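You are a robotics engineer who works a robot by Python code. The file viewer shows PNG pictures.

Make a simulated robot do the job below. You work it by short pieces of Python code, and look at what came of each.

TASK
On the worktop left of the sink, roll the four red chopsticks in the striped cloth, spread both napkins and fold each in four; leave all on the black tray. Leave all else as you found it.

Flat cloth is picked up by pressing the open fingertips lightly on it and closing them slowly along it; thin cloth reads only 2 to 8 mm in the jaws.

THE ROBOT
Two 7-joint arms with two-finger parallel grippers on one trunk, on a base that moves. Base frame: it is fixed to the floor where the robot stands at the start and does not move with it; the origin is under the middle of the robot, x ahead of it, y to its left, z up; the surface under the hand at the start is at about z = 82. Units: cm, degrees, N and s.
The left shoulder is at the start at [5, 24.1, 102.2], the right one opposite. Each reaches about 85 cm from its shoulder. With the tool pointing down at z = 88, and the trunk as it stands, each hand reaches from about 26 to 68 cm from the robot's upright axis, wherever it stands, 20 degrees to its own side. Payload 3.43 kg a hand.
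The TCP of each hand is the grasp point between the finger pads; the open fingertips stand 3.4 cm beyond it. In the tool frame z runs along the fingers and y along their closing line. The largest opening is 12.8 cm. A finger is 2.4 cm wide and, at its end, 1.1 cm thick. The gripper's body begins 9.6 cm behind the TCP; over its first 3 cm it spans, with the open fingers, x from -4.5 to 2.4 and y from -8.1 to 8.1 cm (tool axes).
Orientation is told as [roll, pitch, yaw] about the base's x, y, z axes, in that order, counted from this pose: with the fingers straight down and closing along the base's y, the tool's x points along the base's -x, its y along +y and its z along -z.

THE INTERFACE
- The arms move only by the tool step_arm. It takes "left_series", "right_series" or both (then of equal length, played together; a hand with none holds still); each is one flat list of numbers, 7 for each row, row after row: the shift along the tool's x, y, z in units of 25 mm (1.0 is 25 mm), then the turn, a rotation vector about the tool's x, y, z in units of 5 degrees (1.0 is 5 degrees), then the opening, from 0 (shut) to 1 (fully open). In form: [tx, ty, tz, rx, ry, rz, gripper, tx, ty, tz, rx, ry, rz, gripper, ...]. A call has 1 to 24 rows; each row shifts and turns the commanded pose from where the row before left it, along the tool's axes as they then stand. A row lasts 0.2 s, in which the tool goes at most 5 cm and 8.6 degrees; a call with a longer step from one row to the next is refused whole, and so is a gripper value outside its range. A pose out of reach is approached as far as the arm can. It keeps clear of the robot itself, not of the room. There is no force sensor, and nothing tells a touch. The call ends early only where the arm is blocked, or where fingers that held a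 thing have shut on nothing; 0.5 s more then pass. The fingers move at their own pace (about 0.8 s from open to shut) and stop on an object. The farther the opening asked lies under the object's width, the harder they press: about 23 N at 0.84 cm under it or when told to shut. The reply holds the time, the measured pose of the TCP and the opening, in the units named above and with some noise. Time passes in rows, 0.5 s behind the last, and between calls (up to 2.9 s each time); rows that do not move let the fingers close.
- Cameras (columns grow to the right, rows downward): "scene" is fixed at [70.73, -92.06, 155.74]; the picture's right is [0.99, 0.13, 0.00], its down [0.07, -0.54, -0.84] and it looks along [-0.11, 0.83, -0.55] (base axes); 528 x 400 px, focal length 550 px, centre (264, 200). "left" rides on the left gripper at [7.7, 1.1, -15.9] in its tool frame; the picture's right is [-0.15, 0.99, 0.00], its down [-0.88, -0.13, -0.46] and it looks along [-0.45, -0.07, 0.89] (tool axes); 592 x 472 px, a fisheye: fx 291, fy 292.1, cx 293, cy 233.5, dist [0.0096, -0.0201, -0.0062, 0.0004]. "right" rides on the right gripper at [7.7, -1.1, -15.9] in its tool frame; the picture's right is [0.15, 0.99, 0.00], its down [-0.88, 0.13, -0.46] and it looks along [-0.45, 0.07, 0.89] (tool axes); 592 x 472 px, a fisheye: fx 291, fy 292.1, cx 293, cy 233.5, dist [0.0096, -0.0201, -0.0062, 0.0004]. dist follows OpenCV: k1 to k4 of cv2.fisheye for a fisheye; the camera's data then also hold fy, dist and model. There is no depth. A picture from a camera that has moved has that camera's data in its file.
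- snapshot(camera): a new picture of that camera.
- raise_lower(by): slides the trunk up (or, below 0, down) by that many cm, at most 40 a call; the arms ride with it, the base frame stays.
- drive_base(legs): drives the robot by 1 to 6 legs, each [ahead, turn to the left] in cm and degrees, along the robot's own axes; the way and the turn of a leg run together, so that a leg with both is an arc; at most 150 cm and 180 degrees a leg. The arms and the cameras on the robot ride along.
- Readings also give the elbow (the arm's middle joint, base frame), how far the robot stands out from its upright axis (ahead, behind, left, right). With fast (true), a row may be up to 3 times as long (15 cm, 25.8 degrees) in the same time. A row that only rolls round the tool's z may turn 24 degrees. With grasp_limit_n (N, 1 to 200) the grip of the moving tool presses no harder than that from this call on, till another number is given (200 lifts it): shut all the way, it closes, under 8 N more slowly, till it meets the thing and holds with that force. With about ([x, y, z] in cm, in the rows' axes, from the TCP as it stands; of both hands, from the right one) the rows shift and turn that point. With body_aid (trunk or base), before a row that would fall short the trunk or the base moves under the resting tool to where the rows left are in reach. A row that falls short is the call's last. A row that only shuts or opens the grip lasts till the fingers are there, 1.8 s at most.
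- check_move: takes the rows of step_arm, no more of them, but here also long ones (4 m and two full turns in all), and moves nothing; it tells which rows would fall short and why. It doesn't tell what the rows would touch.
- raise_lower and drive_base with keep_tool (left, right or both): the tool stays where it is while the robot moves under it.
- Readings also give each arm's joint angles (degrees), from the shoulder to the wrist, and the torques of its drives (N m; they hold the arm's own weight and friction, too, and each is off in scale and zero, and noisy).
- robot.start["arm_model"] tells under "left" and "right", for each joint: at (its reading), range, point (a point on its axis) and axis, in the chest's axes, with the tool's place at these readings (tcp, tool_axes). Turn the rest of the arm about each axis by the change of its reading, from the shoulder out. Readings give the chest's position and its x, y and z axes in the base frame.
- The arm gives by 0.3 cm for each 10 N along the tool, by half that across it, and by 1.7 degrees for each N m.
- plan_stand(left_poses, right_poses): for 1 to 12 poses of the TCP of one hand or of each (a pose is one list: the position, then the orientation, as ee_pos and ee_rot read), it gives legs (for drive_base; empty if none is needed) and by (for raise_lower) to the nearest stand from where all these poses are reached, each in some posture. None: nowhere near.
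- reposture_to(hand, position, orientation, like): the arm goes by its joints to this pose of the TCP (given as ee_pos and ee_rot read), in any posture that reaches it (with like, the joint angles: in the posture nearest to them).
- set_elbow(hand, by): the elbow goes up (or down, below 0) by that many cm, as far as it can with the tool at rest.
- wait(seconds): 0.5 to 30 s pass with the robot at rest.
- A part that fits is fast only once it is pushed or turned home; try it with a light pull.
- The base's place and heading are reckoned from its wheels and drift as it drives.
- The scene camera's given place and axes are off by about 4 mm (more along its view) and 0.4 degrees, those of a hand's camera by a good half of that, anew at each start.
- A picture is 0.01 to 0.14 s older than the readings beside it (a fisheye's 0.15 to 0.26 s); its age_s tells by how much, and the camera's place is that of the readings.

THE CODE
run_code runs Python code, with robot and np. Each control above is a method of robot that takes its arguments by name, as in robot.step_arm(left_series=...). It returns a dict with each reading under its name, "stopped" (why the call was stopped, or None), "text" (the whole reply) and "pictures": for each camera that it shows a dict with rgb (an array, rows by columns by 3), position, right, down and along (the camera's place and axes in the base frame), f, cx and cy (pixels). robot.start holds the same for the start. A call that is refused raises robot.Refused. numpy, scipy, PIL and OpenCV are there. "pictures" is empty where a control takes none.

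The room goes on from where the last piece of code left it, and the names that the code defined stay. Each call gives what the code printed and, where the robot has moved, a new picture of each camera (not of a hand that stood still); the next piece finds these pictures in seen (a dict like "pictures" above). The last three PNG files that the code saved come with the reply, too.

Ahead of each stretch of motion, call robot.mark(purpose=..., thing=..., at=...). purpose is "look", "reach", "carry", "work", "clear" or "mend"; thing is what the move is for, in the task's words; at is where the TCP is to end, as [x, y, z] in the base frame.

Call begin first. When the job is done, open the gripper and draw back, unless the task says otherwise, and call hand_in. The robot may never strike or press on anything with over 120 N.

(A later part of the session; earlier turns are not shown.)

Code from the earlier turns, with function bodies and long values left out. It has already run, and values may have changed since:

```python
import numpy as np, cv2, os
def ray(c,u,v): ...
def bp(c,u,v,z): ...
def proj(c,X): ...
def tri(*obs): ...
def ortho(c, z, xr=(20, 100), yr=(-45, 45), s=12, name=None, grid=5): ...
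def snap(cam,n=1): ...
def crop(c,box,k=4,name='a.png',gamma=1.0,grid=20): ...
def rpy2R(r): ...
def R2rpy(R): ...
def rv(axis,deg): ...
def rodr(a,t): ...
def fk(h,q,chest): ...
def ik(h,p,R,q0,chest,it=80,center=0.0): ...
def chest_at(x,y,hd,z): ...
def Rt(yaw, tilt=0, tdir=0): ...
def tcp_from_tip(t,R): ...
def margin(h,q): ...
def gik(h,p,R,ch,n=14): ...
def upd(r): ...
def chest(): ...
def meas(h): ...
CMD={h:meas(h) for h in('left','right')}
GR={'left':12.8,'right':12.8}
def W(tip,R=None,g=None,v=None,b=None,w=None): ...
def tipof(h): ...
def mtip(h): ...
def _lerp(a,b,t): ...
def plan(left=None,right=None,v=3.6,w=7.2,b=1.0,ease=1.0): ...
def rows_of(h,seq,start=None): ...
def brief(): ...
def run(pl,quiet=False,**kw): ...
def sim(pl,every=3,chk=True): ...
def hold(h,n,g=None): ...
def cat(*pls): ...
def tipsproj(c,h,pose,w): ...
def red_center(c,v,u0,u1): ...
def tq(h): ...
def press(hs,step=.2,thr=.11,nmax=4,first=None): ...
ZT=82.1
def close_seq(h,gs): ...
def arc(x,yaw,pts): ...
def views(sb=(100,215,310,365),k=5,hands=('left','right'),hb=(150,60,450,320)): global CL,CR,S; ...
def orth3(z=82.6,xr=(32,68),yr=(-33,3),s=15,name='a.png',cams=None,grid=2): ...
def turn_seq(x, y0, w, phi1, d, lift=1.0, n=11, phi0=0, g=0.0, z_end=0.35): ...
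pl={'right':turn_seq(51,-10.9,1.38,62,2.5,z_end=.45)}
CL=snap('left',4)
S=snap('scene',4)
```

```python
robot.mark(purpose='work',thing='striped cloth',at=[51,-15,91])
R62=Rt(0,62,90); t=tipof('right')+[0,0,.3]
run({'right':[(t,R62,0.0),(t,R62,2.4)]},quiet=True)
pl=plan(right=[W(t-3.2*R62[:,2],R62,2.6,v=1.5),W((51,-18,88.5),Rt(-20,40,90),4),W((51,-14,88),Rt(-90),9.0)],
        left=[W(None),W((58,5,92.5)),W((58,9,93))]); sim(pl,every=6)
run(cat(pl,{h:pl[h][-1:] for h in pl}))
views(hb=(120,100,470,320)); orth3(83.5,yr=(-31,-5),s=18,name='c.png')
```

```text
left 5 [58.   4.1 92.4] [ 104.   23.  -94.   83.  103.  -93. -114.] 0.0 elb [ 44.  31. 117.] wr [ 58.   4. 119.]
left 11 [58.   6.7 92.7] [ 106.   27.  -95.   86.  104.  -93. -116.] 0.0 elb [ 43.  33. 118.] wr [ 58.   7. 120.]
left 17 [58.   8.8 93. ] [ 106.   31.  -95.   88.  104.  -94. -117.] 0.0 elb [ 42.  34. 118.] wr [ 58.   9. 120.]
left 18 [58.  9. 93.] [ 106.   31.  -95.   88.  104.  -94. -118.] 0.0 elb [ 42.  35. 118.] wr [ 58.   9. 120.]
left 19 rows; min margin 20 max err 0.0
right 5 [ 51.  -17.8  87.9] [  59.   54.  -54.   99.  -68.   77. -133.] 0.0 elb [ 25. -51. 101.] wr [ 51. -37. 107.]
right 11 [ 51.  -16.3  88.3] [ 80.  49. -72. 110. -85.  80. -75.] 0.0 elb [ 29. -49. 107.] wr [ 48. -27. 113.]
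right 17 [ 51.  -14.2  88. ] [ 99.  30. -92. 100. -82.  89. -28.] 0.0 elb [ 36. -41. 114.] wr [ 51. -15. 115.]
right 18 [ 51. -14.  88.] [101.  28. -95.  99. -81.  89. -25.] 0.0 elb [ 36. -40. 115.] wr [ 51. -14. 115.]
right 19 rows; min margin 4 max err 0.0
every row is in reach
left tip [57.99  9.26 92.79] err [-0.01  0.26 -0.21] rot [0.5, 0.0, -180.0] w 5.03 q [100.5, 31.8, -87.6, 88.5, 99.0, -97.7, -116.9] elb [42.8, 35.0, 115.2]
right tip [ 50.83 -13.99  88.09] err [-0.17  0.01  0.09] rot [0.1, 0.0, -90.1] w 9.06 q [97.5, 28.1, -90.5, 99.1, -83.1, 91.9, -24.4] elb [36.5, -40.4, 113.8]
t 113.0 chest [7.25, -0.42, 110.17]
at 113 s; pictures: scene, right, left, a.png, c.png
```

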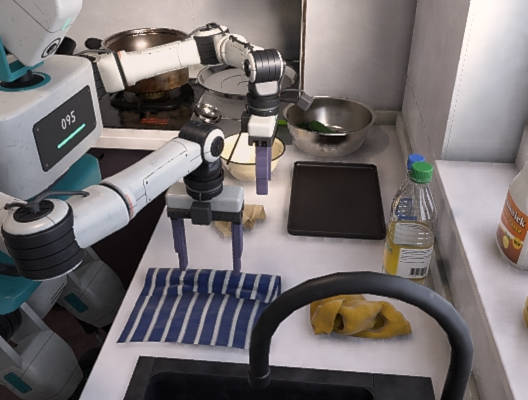

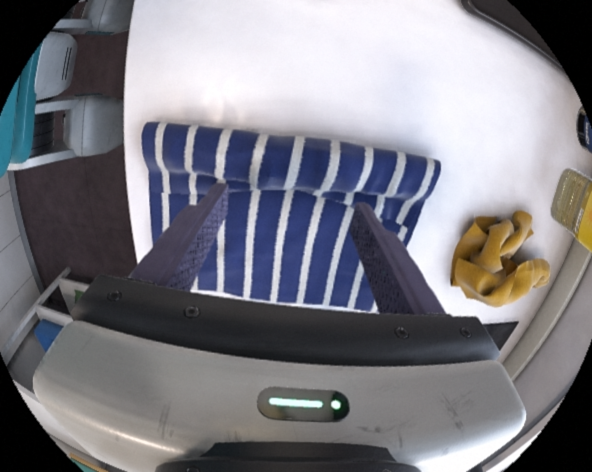

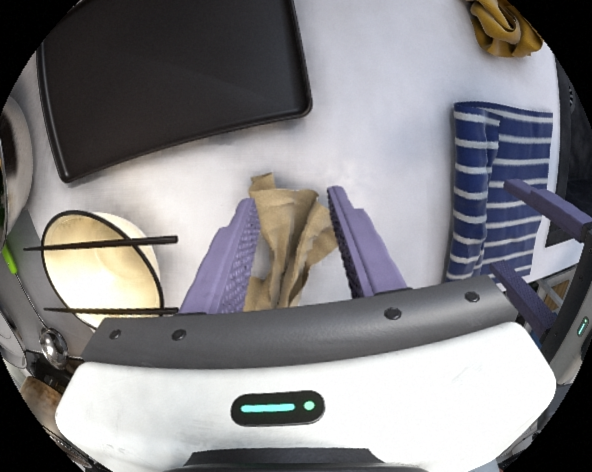

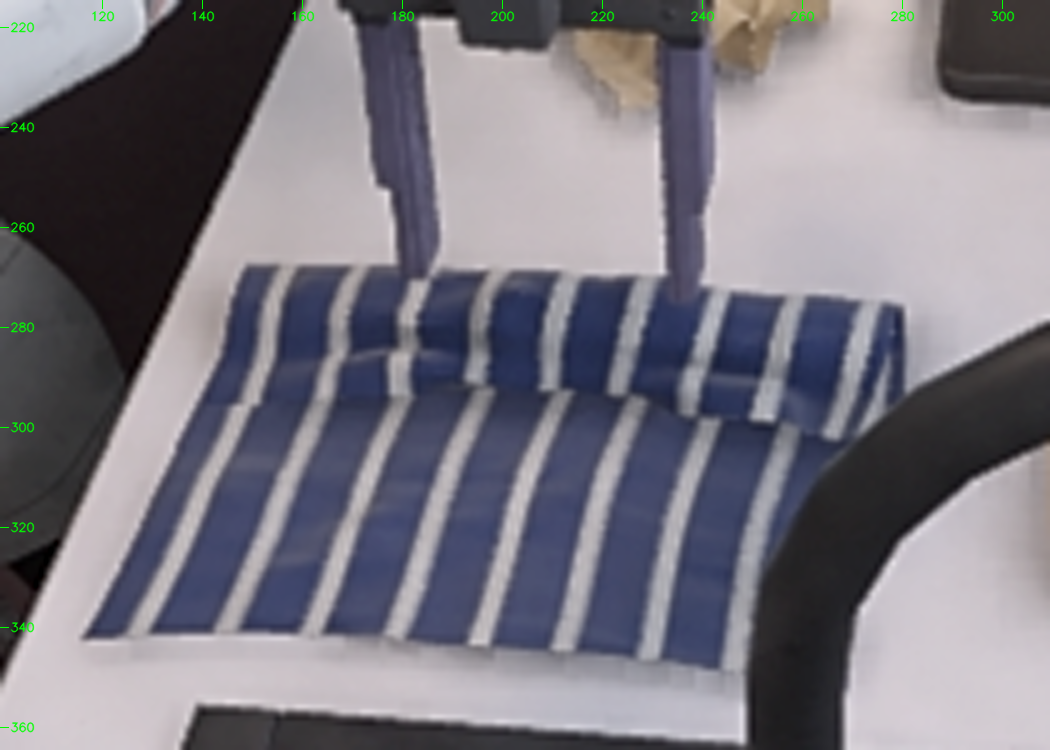

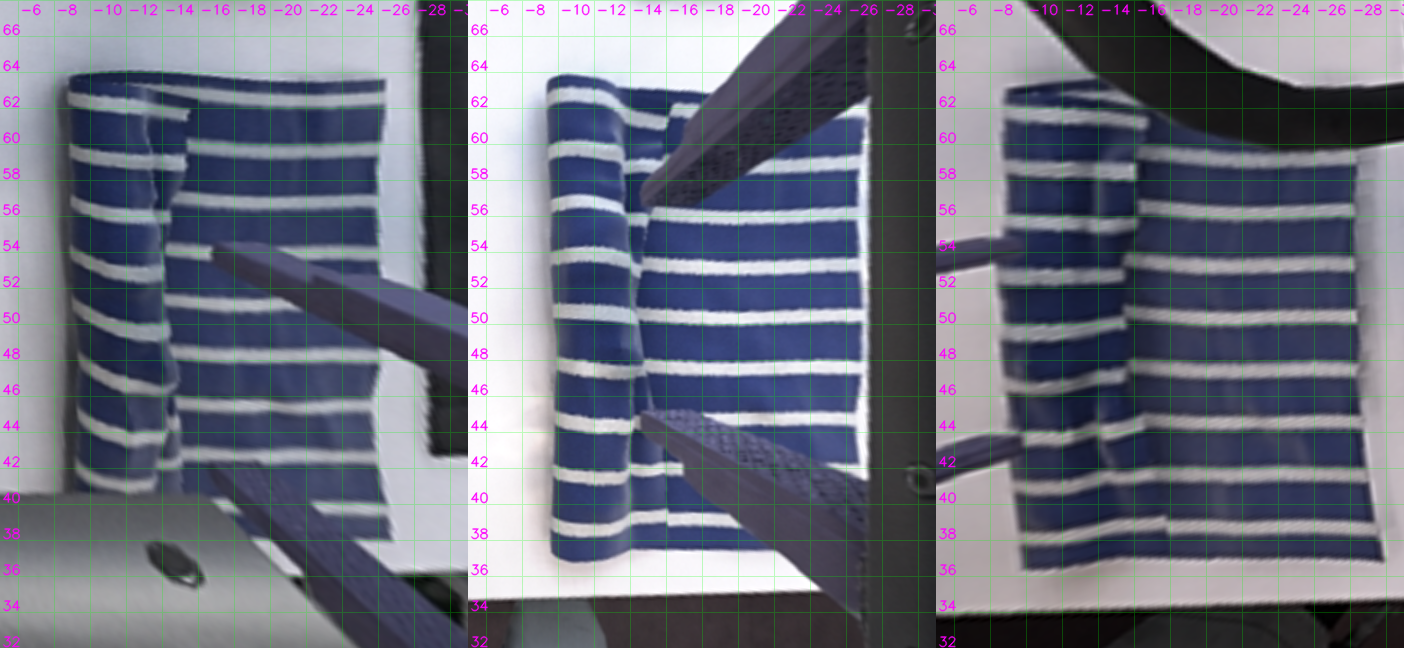

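```python
robot.mark(purpose='mend',thing='striped cloth',at=[51,-11.6,85.7])
pl=plan(right=[W((51,-11.6,86.8),Rt(-180),5.4,w=8.4),W((51,-11.6,82.32),v=1.5)]); sim(pl,every=0)
run(pl,quiet=True)
run({'right':close_seq('right',(4.6,3.8,3.0,2.3,0.0))},grasp_limit_n=7)
crop(snap('right',2),(150,0,450,320),3,'a.png',.8)
```

```text
right 15 rows; min margin 25 max err 0.0
every row is in reach
left tip [57.99  9.26 92.78] err [-0.01  0.26 -0.22] rot [0.5, 0.0, 180.0] w 5.03 q [100.6, 31.8, -87.6, 88.4, 99.0, -97.7, -116.9] elb [42.8, 35.0, 115.2]
right tip [ 50.8  -11.59  82.38] err [-0.2   0.01  0.06] rot [-0.1, 0.0, -179.9] w 1.51 q [95.9, 24.0, -98.5, 98.0, -85.5, 83.1, 67.6] elb [37.7, -38.5, 112.8]
t 120.5 chest [7.25, -0.42, 110.1]
at 121 s; pictures: scene, right, a.png
```

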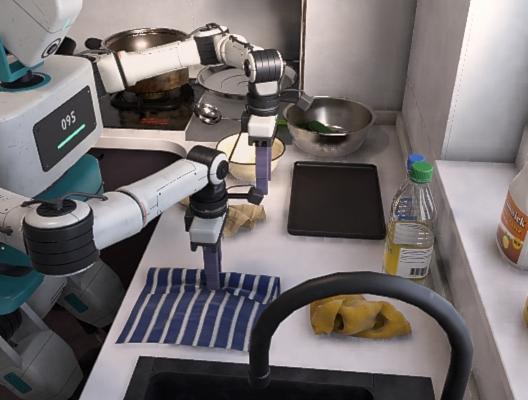

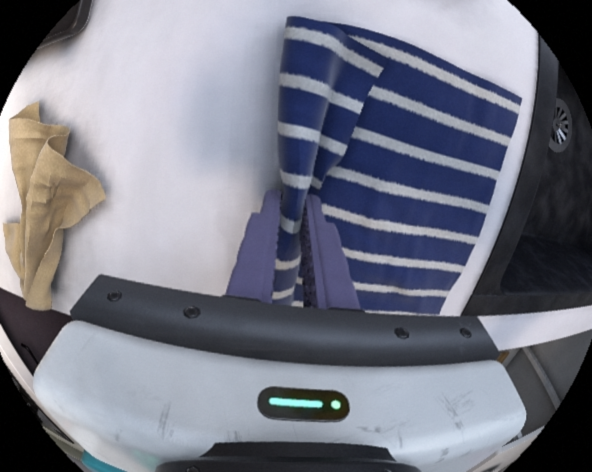

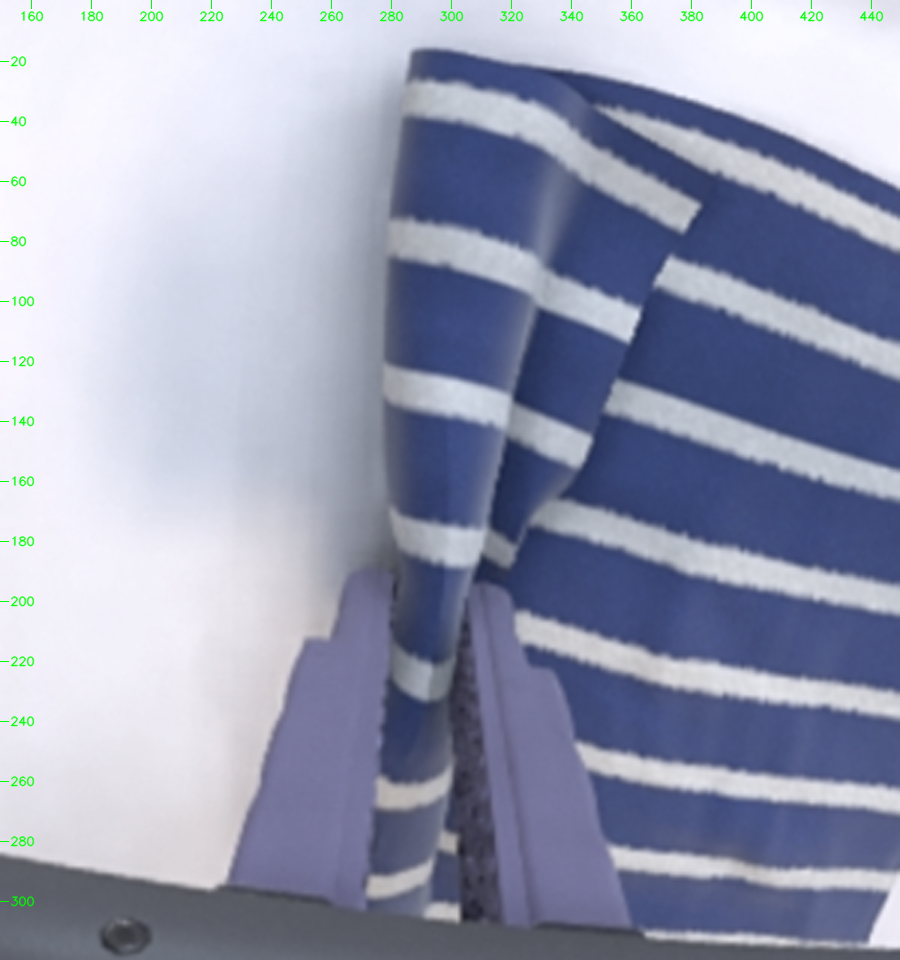

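```python
robot.mark(purpose='work',thing='striped cloth',at=[51,-15,86.2])
def RR(ph): return Rt(-180,ph,90)
pts=[(-11,84.6,6),(-6,86.8,18),(-8.5,86.4,30),(-11,85.5,40),(-12.5,83.75,47)]
right=[W((51,y,z),RR(p),v=1.5,w=5,b=.6) for y,z,p in pts]
left=[W((57,10,94)),W((55,11,94.5),Rt(-150)),W((53.5,10.5,94.5),Rt(-130)),W((52,9,94),Rt(-110)),W((51,7,93),Rt(-90),12.8)]
pl=plan(left=left,right=right); sim(pl,every=0)
run(cat(pl,{h:pl[h][-1:] for h in pl}))
views(hands=('right',),hb=(150,0,450,320)); CL=snap('left',2)
```

```text
left 16 rows; min margin 18 max err 0.0
right 16 rows; min margin 33 max err 0.0
every row is in reach
left tip [50.96  7.33 92.78] err [-0.04  0.33 -0.22] rot [0.0, -0.4, -90.0] w 12.77 q [107.0, 33.8, -93.4, 104.0, 105.3, -92.1, -14.3] elb [41.7, 36.1, 117.9]
right tip [ 50.85 -12.5   83.78] err [-0.15 -0.    0.03] rot [-47.0, 0.2, 179.8] w 0.2 q [71.4, 53.1, -79.9, 100.0, -61.7, 59.1, 28.3] elb [26.7, -50.3, 104.1]
t 124.1 chest [7.24, -0.43, 110.19]
at 124 s; pictures: scene, right, left, a.png, b.png
```

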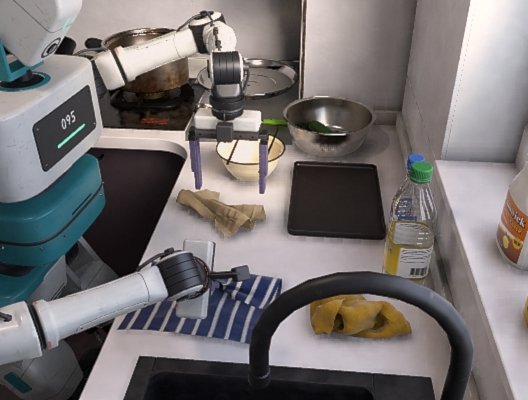

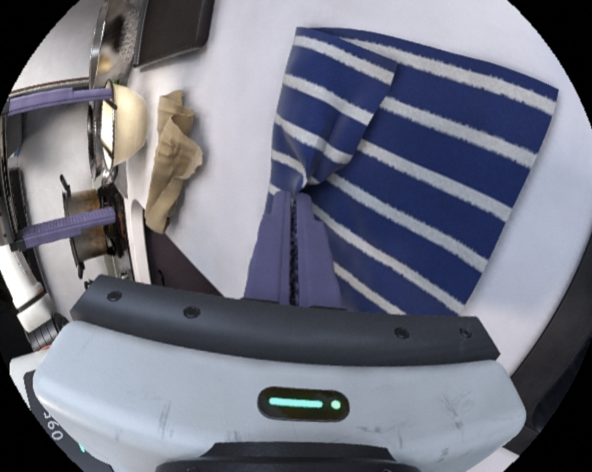

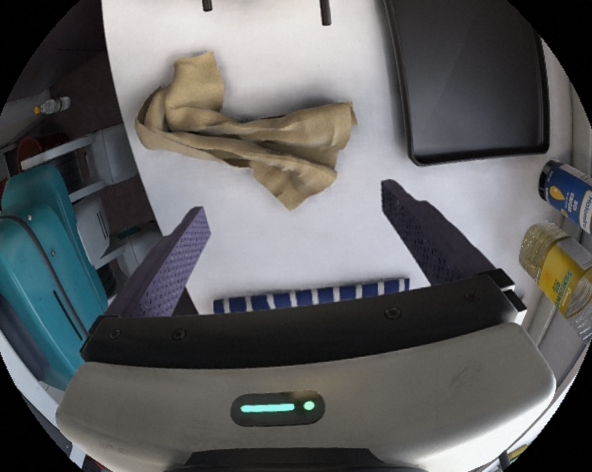

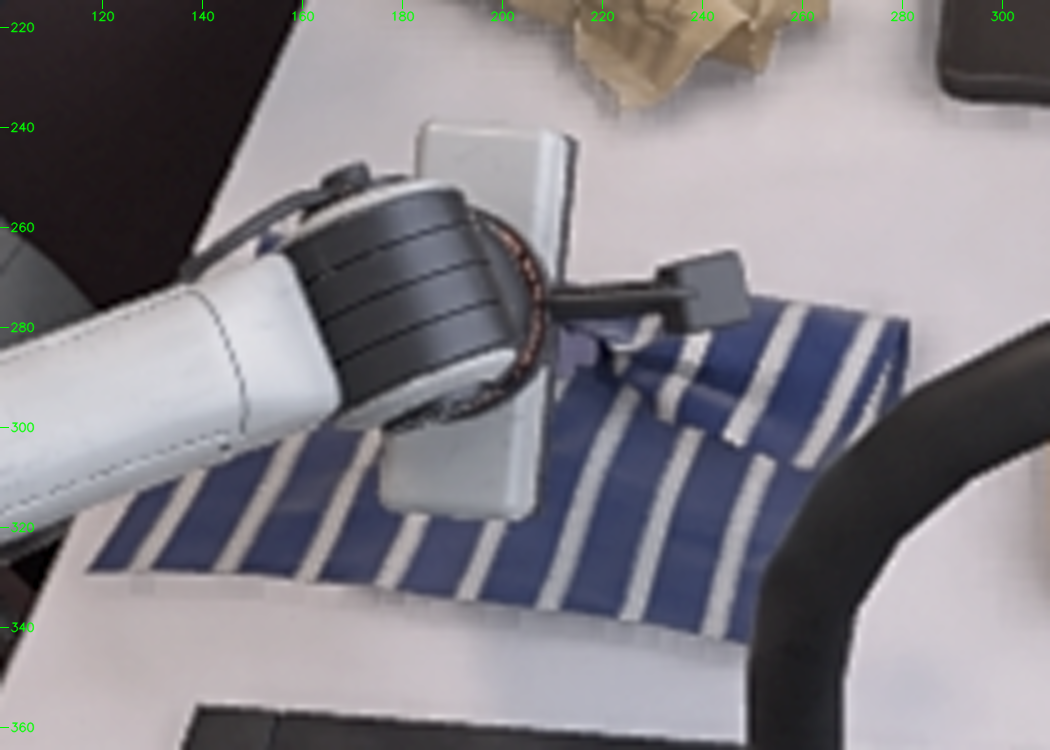

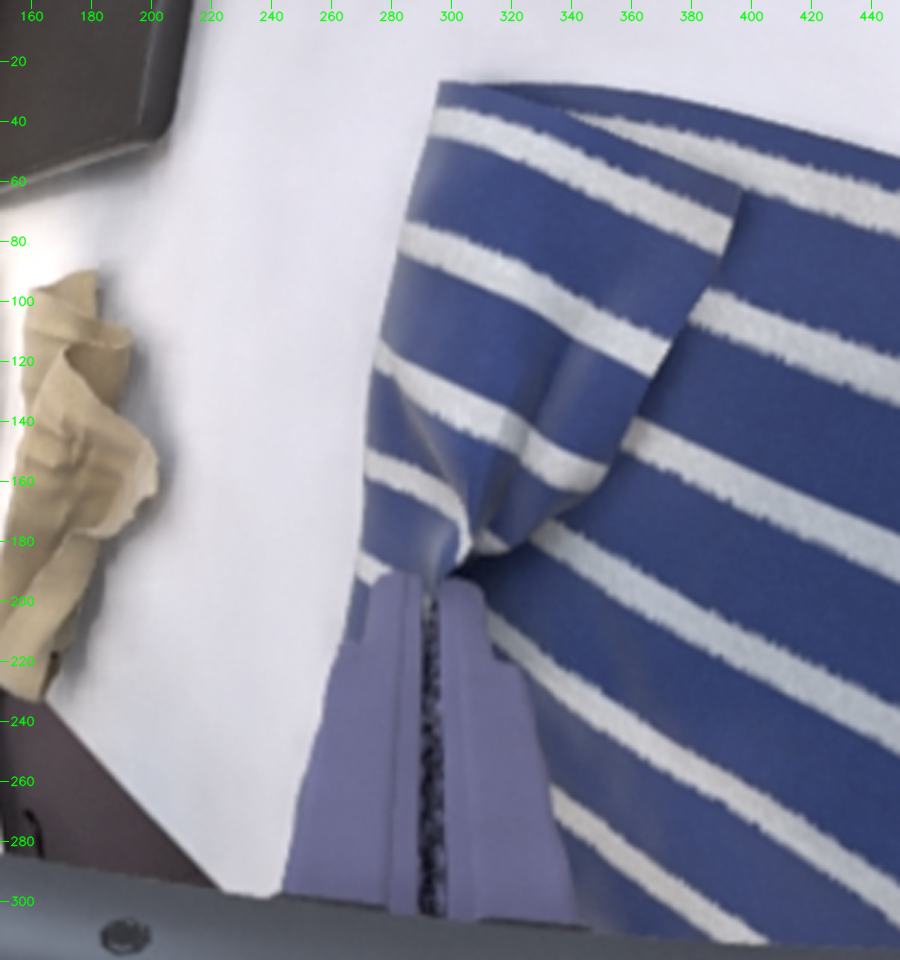

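```python
CR=snap('right',3);CL=snap('left',3);S=snap('scene',3)
orth3(82.8,yr=(-31,-1),s=18,name='a.png')
crop(CL,(195,255,435,330),6,'b.png',.7)
crop(S,(100,240,300,360),6,'c.png',.7)
```

```text
at 124 s; pictures: a.png, b.png, c.png
```

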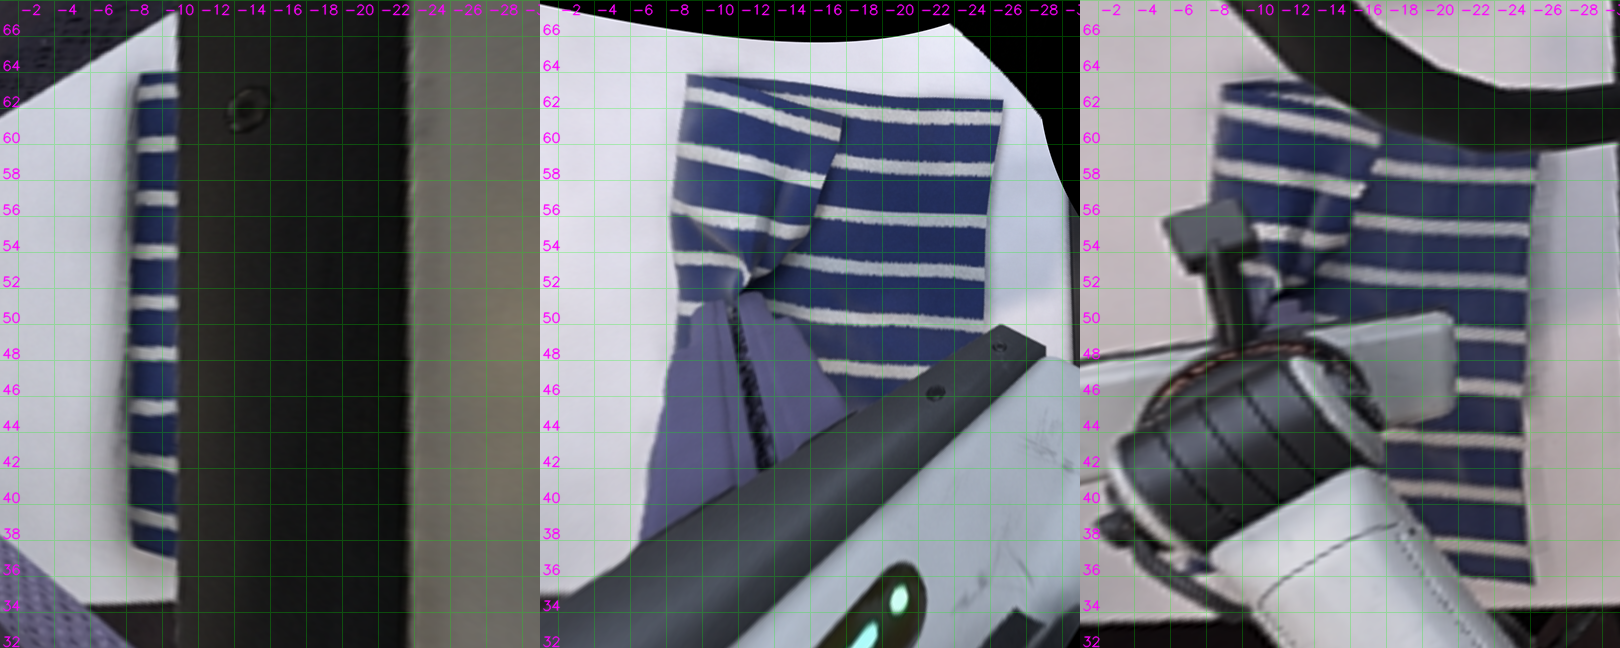

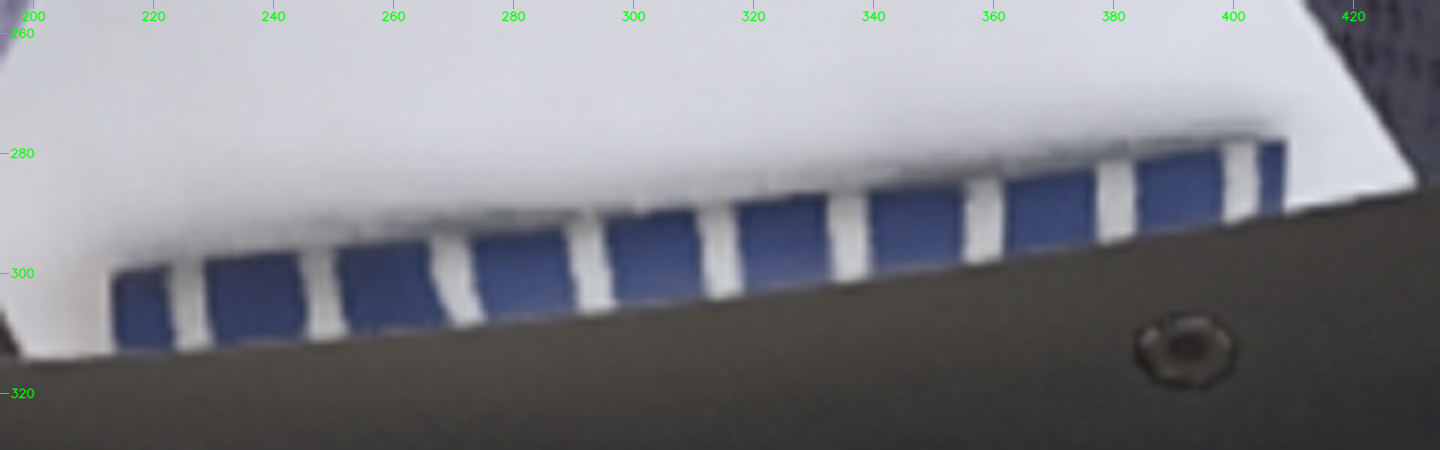

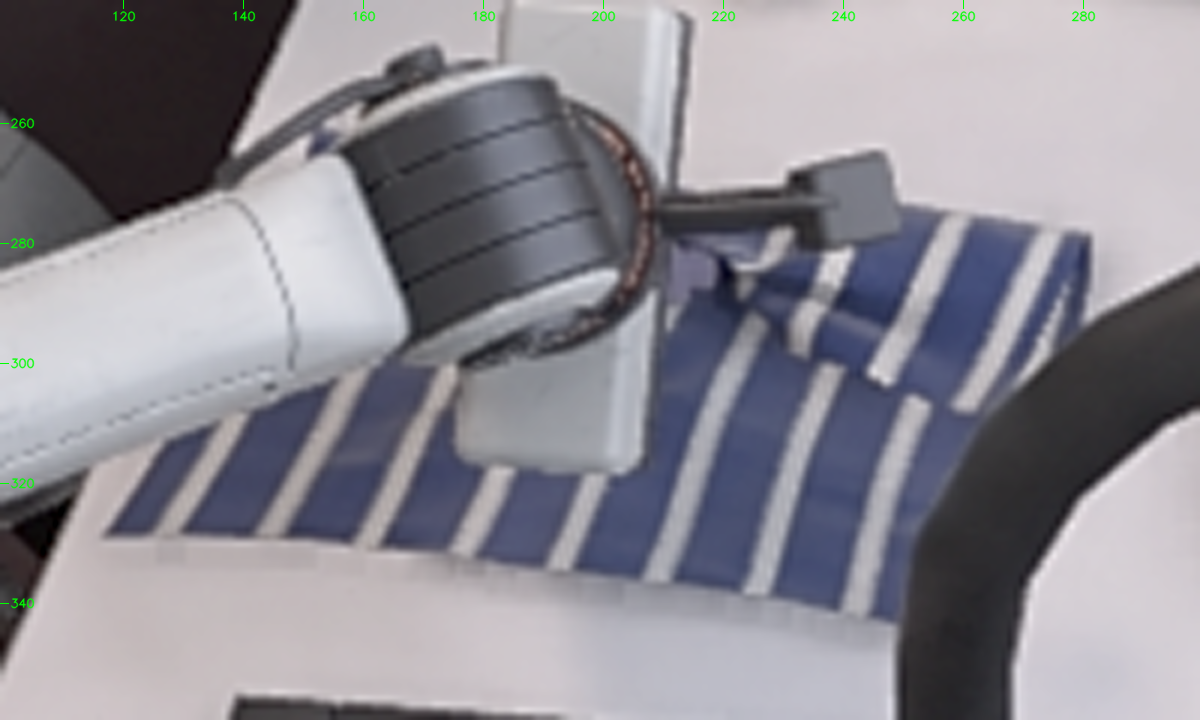

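```python
robot.mark(purpose='mend',thing='striped cloth',at=[40,-25,90])
t=tipof('right')
run({'right':[(t+[0,-.3,.5],RR(45),2.0),(t+[0,-.9,1.2],RR(42),3.4)]},quiet=True)
right=[W((51,-15.5,87.5),RR(35),3.4,v=2),W((45,-22,89),Rt(-130,22,90)),W((40,-24,87),Rt(-90,15,90))]
left=[W((52,5,93),None,9),W((56,-8,93),Rt(-90,-15,90),5),W((58.6,-22,87),Rt(-90,-26,90),3.4)]
pl=plan(left=left,right=right); sim(pl,every=5)
```

```text
left 4 [53.5  0.1 93. ] [106.  24. -93.  93. 106. -87. -16.] 0.0 elb [ 44.  31. 118.] wr [ 53.   3. 120.]
left 9 [56.1 -8.9 92.5] [ 99.  15. -88.  81. 103. -81. -18.] 0.0 elb [ 45.  26. 115.] wr [ 56.  -2. 119.]
left 14 [ 58.4 -20.8  87.5] [ 88.  -1. -83.  61.  95. -72. -24.] 0.0 elb [ 45.  18. 110.] wr [ 58.  -9. 112.]
left 15 [ 58.6 -22.   87. ] [ 87.  -3. -82.  58.  94. -71. -25.] 0.0 elb [ 45.  16. 109.] wr [ 59. -10. 111.]
left 16 rows; min margin 20 max err 0.0
right 4 [ 48.8 -17.9  88.1] [ 84.  55. -80. 106. -69.  76.  24.] 0.0 elb [ 27. -51. 108.] wr [ 49. -32. 111.]
right 9 [ 44.7 -22.1  88.8] [ 88.  62. -80. 116. -73.  82.  -4.] 0.0 elb [ 23. -53. 110.] wr [ 45. -32. 114.]
right 14 [ 40.4 -23.8  87.2] [ 89.  67. -82. 126. -77.  83. -33.] 0.0 elb [ 21. -54. 110.] wr [ 41. -31. 113.]
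right 15 [ 40. -24.  87.] [ 89.  67. -83. 127. -78.  83. -36.] 0.0 elb [ 21. -54. 110.] wr [ 40. -31. 113.]
right 16 rows; min margin 17 max err 0.0
every row is in reach
at 125 s; pictures: scene, right
```

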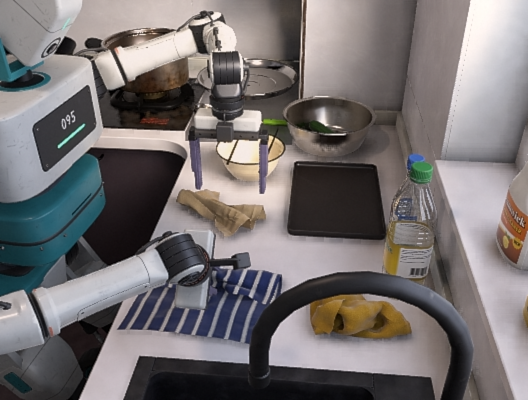

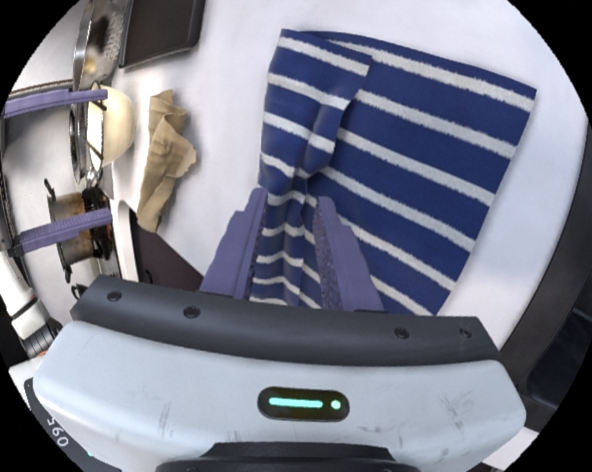

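```python
CR=snap('right',3);CL=snap('left',3);S=snap('scene',3)
orth3(83,yr=(-31,-1),s=18,name='a.png')
crop(CR,(230,10,430,310),4,'b.png',.7)
crop(S,(100,240,300,360),6,'c.png',.7)
```

```text
at 125 s; pictures: a.png, b.png, c.png
```

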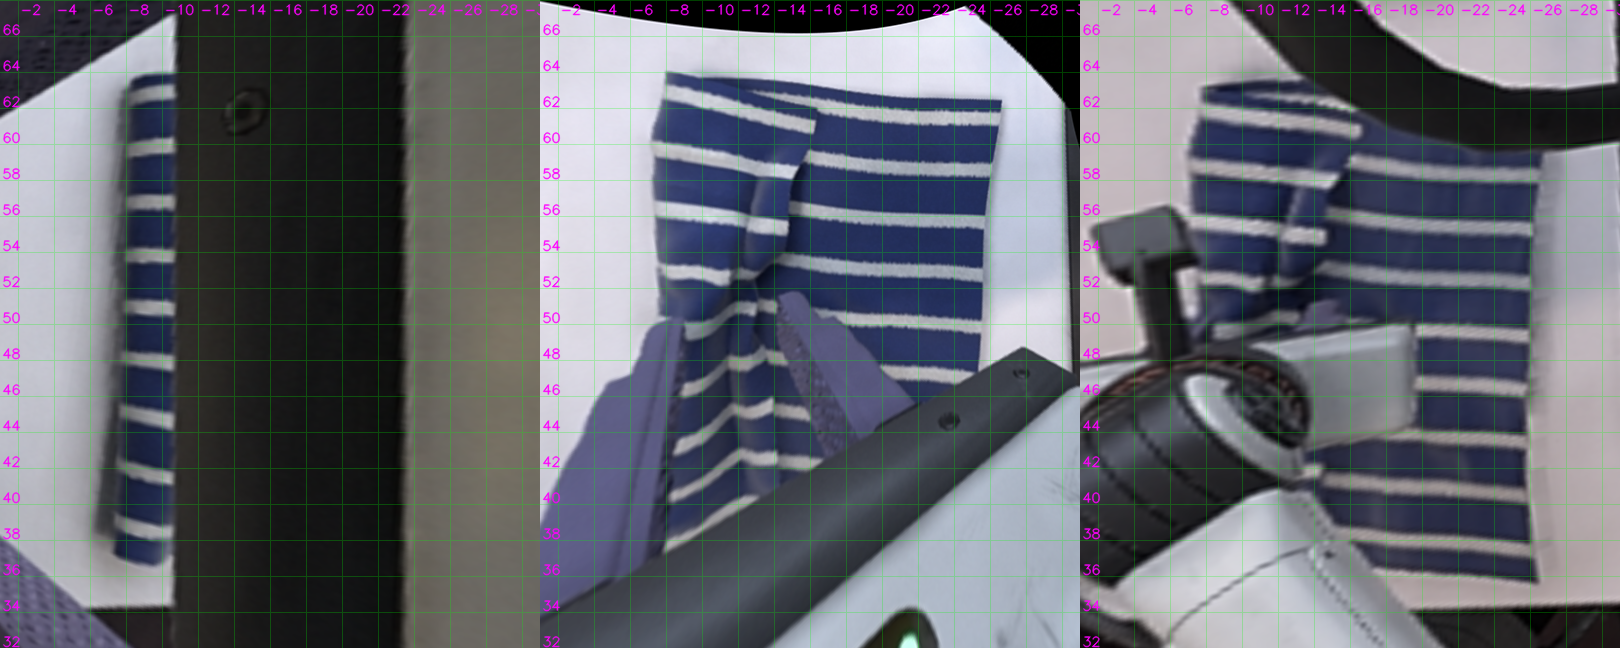

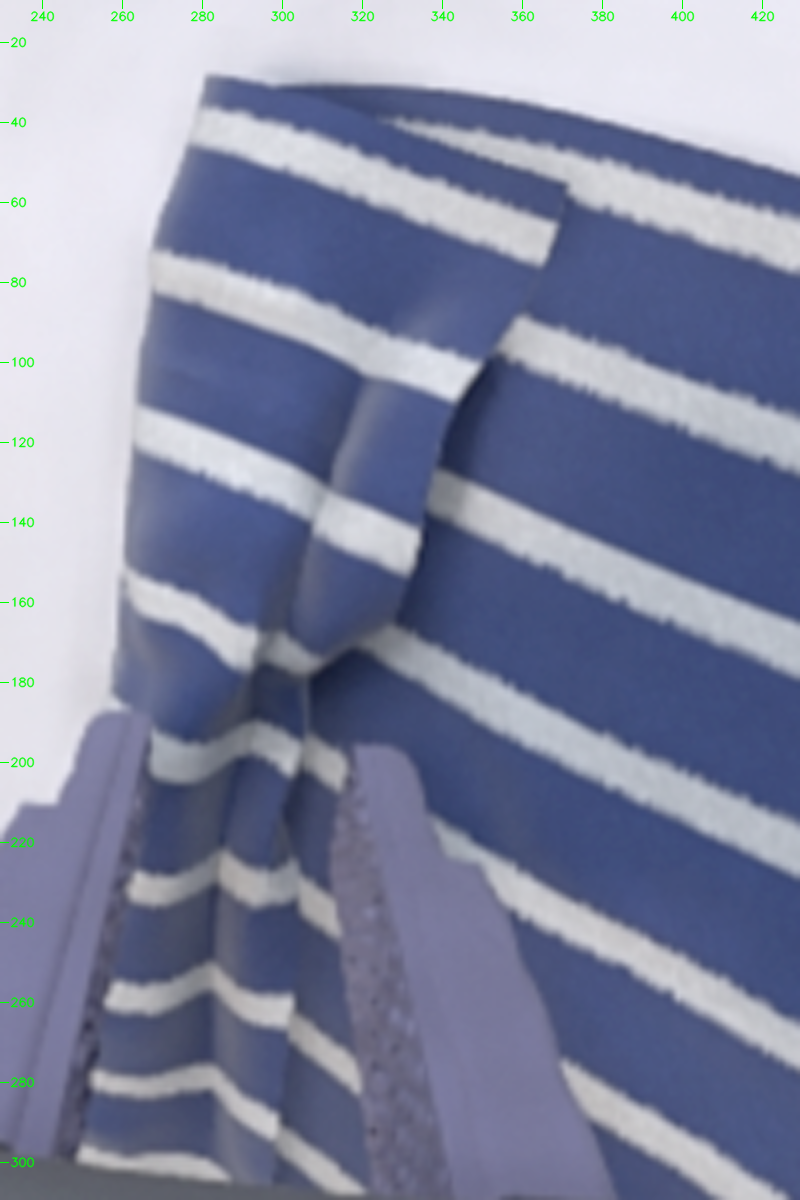

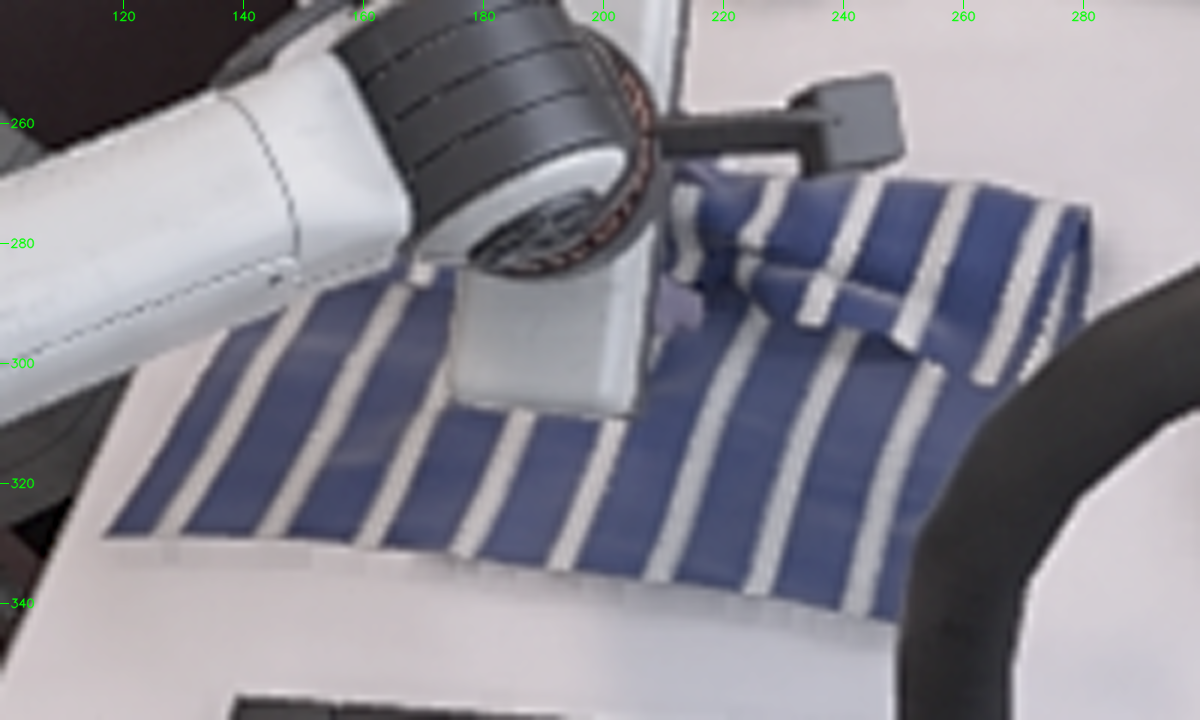

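```python
run(cat(pl,{h:pl[h][-1:] for h in pl}))
CR=snap('right',2);CL=snap('left',2);S=snap('scene',2)
orth3(82.2,yr=(-31,-1),s=18,name='a.png')
```

```text
left tip [ 58.5  -21.77  86.99] err [-0.1   0.23 -0.01] rot [0.0, -26.4, -89.9] w 3.43 q [91.0, -1.8, -89.5, 59.9, 101.4, -66.6, -24.8] elb [45.1, 17.1, 110.7]
right tip [ 39.76 -23.97  87.02] err [-0.24  0.03  0.02] rot [0.0, 15.1, -90.1] w 3.4 q [84.4, 67.4, -77.4, 127.3, -78.4, 84.9, -35.5] elb [20.8, -54.0, 109.2]
t 128.7 chest [7.24, -0.42, 110.14]
at 129 s; pictures: scene, right, left, a.png
```

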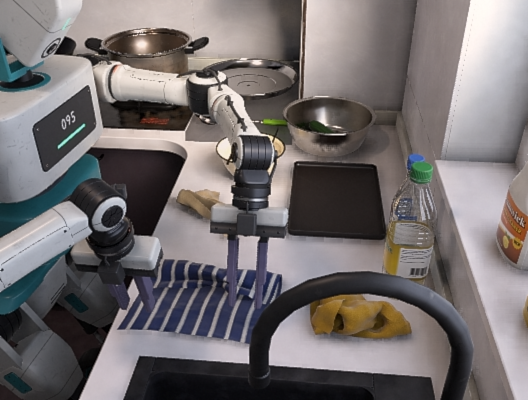

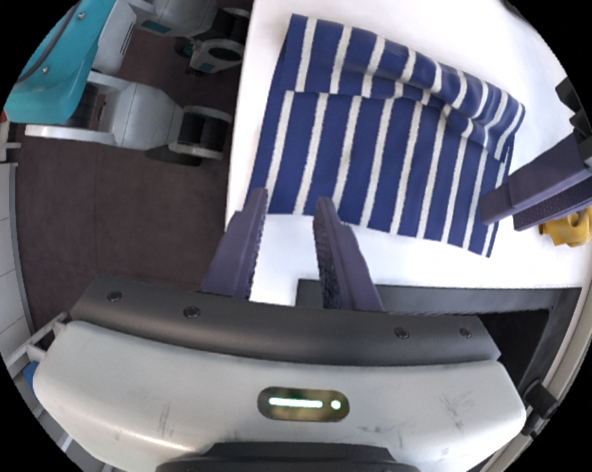

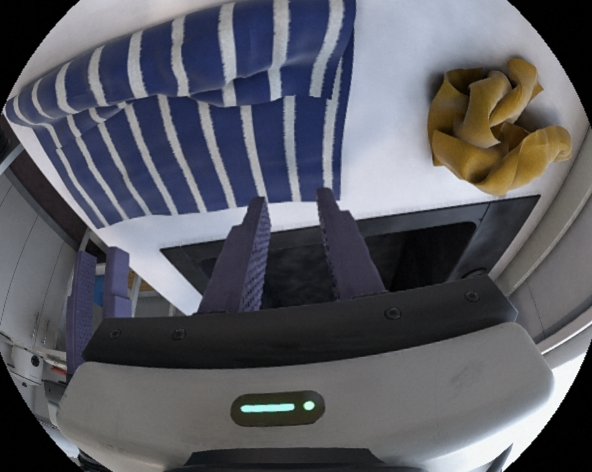

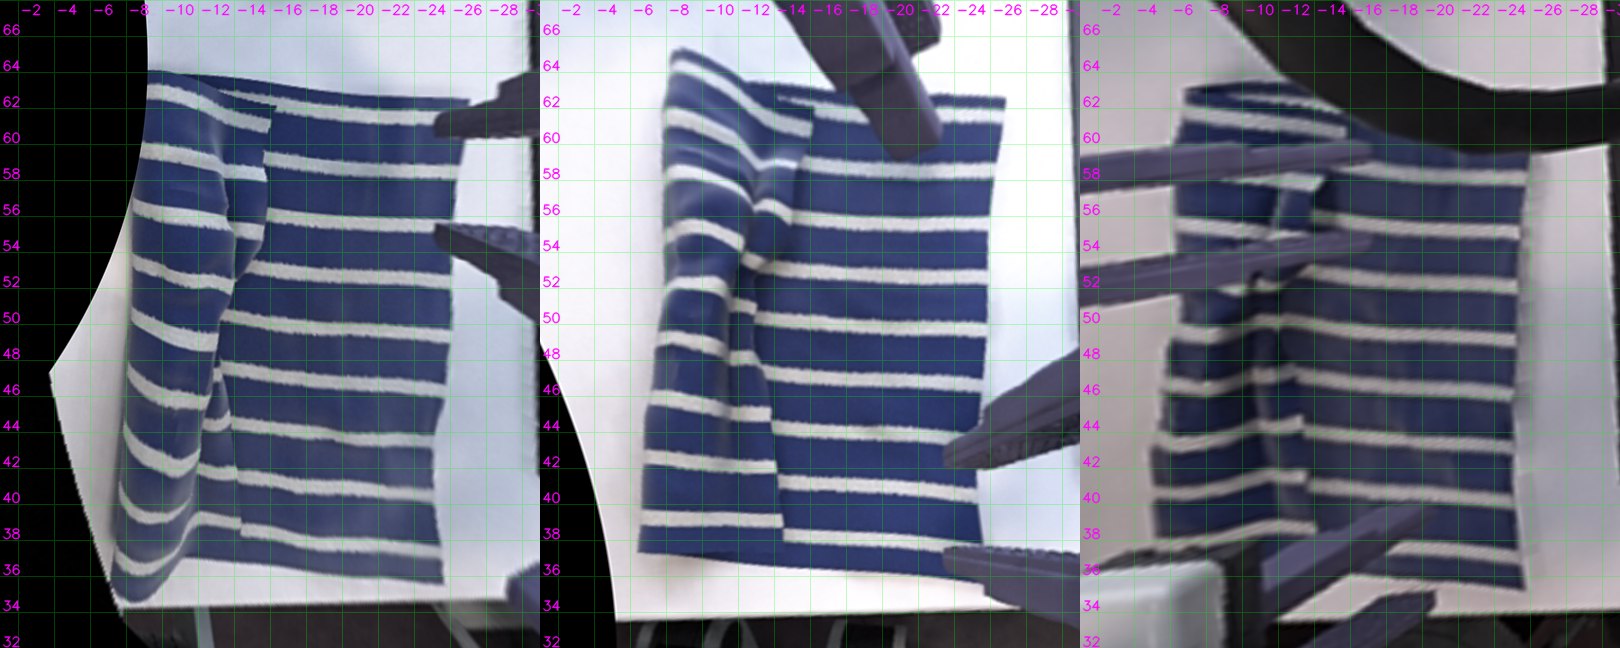

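```python
robot.mark(purpose='reach',thing='striped cloth',at=[39.5,-24.2,85.6])
pl=plan(left=[W((58.8,-25.6,84),v=2),W((58.8,-25.8,82.9),v=1)],right=[W((39.6,-23.5,84),v=2),W((39.6,-23.5,82.65),v=1)])
run(pl)
press(['left','right'],first=.35,step=.15)
```

```text
left tip [ 58.74 -25.66  82.95] err [-0.06  0.14  0.05] rot [0.0, -26.5, -89.9] w 3.43 q [86.4, -10.9, -90.1, 47.3, 99.5, -64.5, -29.2] elb [43.7, 12.4, 108.2]
right tip [ 39.38 -23.49  82.64] err [-0.22  0.01 -0.01] rot [-0.1, 15.1, -90.2] w 3.4 q [78.8, 67.4, -80.5, 128.5, -85.1, 79.7, -35.4] elb [20.6, -54.0, 107.8]
t 130.0 chest [7.24, -0.42, 110.14]
left cmd 82.55 meas 82.68 give 0.08 dtq [-0.1  -0.5  -0.14  0.14]
right cmd 82.3 meas 82.47 give 0.18 dtq [-1.75  0.09 -0.87  0.  ]
left cmd 82.4 meas 82.66 give 0.21 dtq [-2.21 -0.21 -0.92  0.03]
at 131 s; pictures: scene, right, left
```

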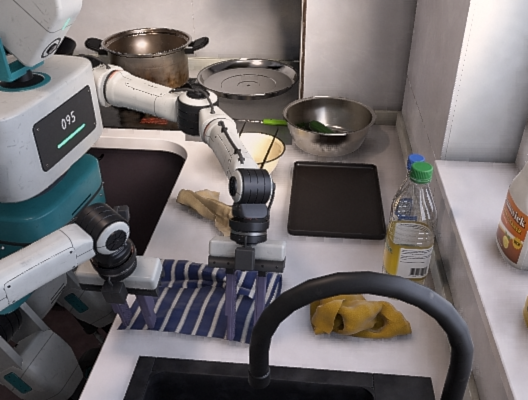

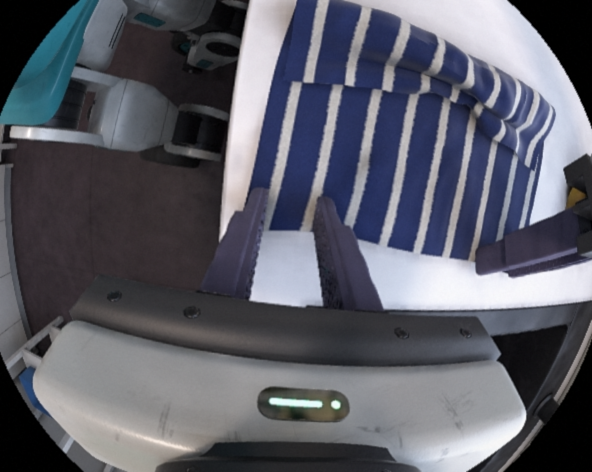

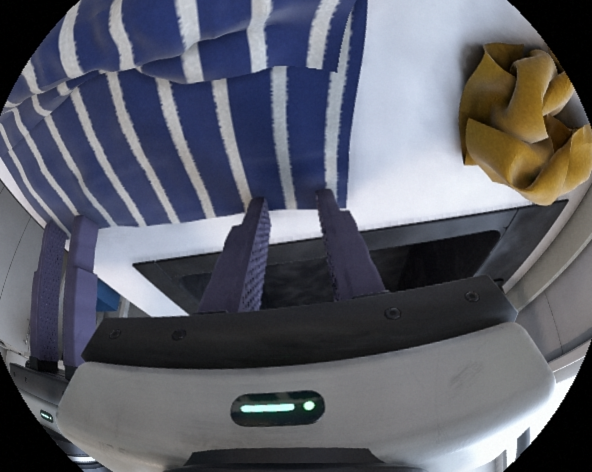

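```python
def pinch_seq(h,shift=(0,0,0),n=4,gend=1.5):
    t=tipof(h);R=CMD[h][1];g0=GR[h];out=[]
    for i in range(1,n+1):
        g=g0+(gend-g0)*i/n; out.append((t+np.array(shift)*(g0-g)/g0,R,g))
    out.append((t+np.array(shift),R,0.0)); out.append((t+np.array(shift),R,0.0))
    return out
run({'left':pinch_seq('left',(-1.4,0,.05),3),'right':pinch_seq('right',(1.4,0,0),3)},grasp_limit_n=15)
```

```text
left tip [ 57.3  -25.58  82.66] err [-0.1   0.22  0.21] rot [0.2, -26.7, -90.3] w 0.19 q [86.1, -8.8, -90.6, 53.1, 98.0, -63.2, -25.6] elb [44.01, 13.5, 108.1]
right tip [ 40.81 -23.44  82.47] err [-0.19  0.06  0.17] rot [0.1, 15.1, -90.0] w 0.2 q [80.2, 65.6, -82.3, 125.6, -85.1, 79.1, -36.7] elb [21.6, -53.6, 107.9]
t 132.4 chest [7.2, -0.4, 110.16]
at 132 s; pictures: scene, right, left
```

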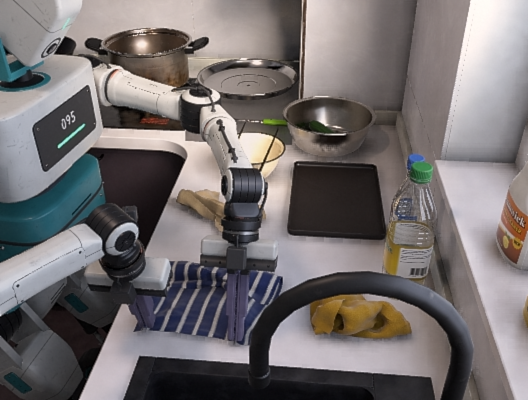

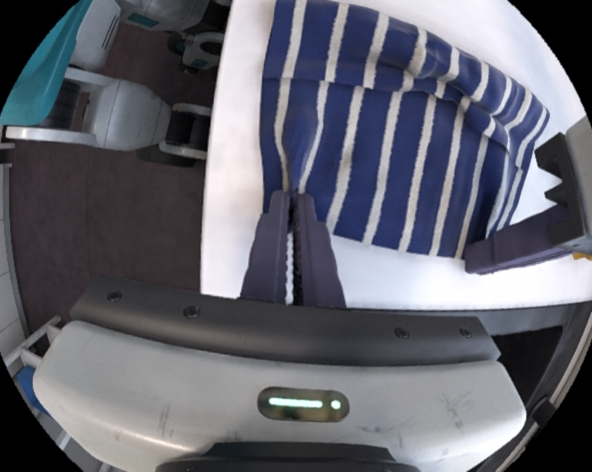

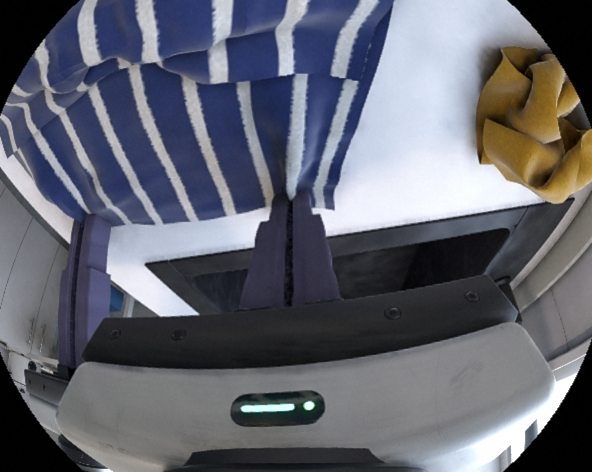

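```python
robot.mark(purpose='work',thing='striped cloth',at=[42.4,-5,91])
right=[W(p,Rt(-90,t,90),v=1.8,w=5) for p,t in [((41.1,-22,86.3),6),((41.5,-16.5,89.8),-8),((42,-10.5,90),-20),((42.4,-6,87.8),-28)]]
left=[W(p,Rt(-90,t,90),v=1.8,w=5) for p,t in [((57.5,-23.8,86.8),-33),((57.9,-17.7,90.6),-45),((58.4,-11,90.8),-55),((58.8,-6,88.3),-60)]]
pl=plan(left=left,right=right); sim(pl,every=4)
```

```text
left 3 [ 57.6 -22.9  87.3] [ 83.   3. -81.  68.  93. -63. -23.] 0.0 elb [ 45.  20. 107.] wr [ 58.  -7. 110.]
left 7 [ 57.9 -17.3  90.5] [ 76.  18. -72.  83.  94. -60. -26.] 0.0 elb [ 44.  28. 104.] wr [ 58.   2. 109.]
left 11 [ 58.4 -11.1  90.6] [ 65.  31. -62.  91.  99. -58. -37.] 0.0 elb [ 41.  35. 100.] wr [ 58.  11. 106.]
left 15 [58.8 -6.  88.3] [ 54.  37. -53.  92. 104. -59. -50.] 0.0 elb [38. 38. 96.] wr [ 59.  17. 102.]
left 16 rows; min margin 15 max err 0.0
right 3 [ 41.2 -21.2  86.8] [ 94.  52. -87. 125. -83.  90. -22.] 0.0 elb [ 28. -50. 112.] wr [ 41. -23. 114.]
right 7 [ 41.5 -16.2  89.7] [109.  30. -98. 118. -76.  93.  -9.] 0.0 elb [ 35. -41. 119.] wr [ 42. -12. 116.]
right 11 [ 42.  -10.6  89.8] [ 116.    8. -106.  105.  -69.   93.   -5.] 0.0 elb [ 38. -30. 123.] wr [ 42.  -1. 115.]
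right 15 [42.4 -6.  87.8] [ 115.   -9. -110.   92.  -66.   95.   -5.] 0.0 elb [ 38. -21. 122.] wr [ 42.   7. 112.]
right 16 rows; min margin 14 max err 0.0
every row is in reach
at 132 s; pictures: scene
```

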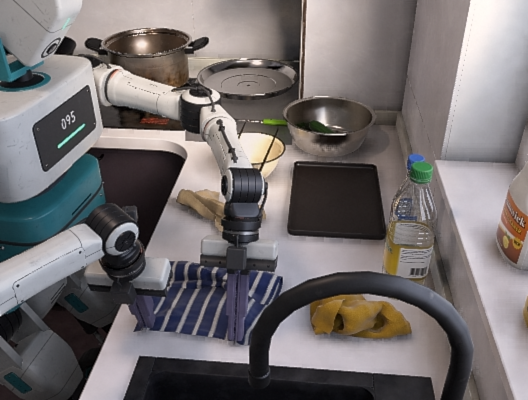

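```python
right=[W(p,Rt(-90,t,90),v=1.8,w=5) for p,t in [((41.1,-22,86.3),8),((41.5,-16.5,89.8),-3),((42,-10.5,90),-12),((42.3,-6,87.8),-18)]]
left=[W(p,Rt(-90,t,90),v=1.8,w=5) for p,t in [((57.5,-23.8,86.8),-31),((57.9,-17.7,90.6),-40),((58.4,-11,90.8),-47),((58.8,-6,88.3),-51)]]
pl=plan(left=left,right=right); sim(pl,every=0)
run(cat(pl,{h:pl[h][-1:] for h in pl}))
views(sb=(100,200,310,340),hb=(100,40,500,320))
```

```text
left 15 rows; min margin 15 max err 0.0
right 15 rows; min margin 18 max err 0.0
every row is in reach
left tip [58.74 -5.73 88.24] err [-0.06  0.27 -0.06] rot [-0.4, -51.2, -89.8] w 0.19 q [73.4, 39.8, -75.5, 92.1, 110.8, -53.3, -44.5] elb [40.4, 39.0, 103.5]
right tip [42.11 -5.99 87.78] err [-0.19  0.01 -0.02] rot [0.1, -18.0, -90.0] w 0.2 q [103.1, 2.9, -96.3, 99.9, -78.1, 100.4, -0.1] elb [40.1, -27.4, 117.0]
t 136.1 chest [7.23, -0.42, 110.18]
at 136 s; pictures: scene, right, left, a.png
```

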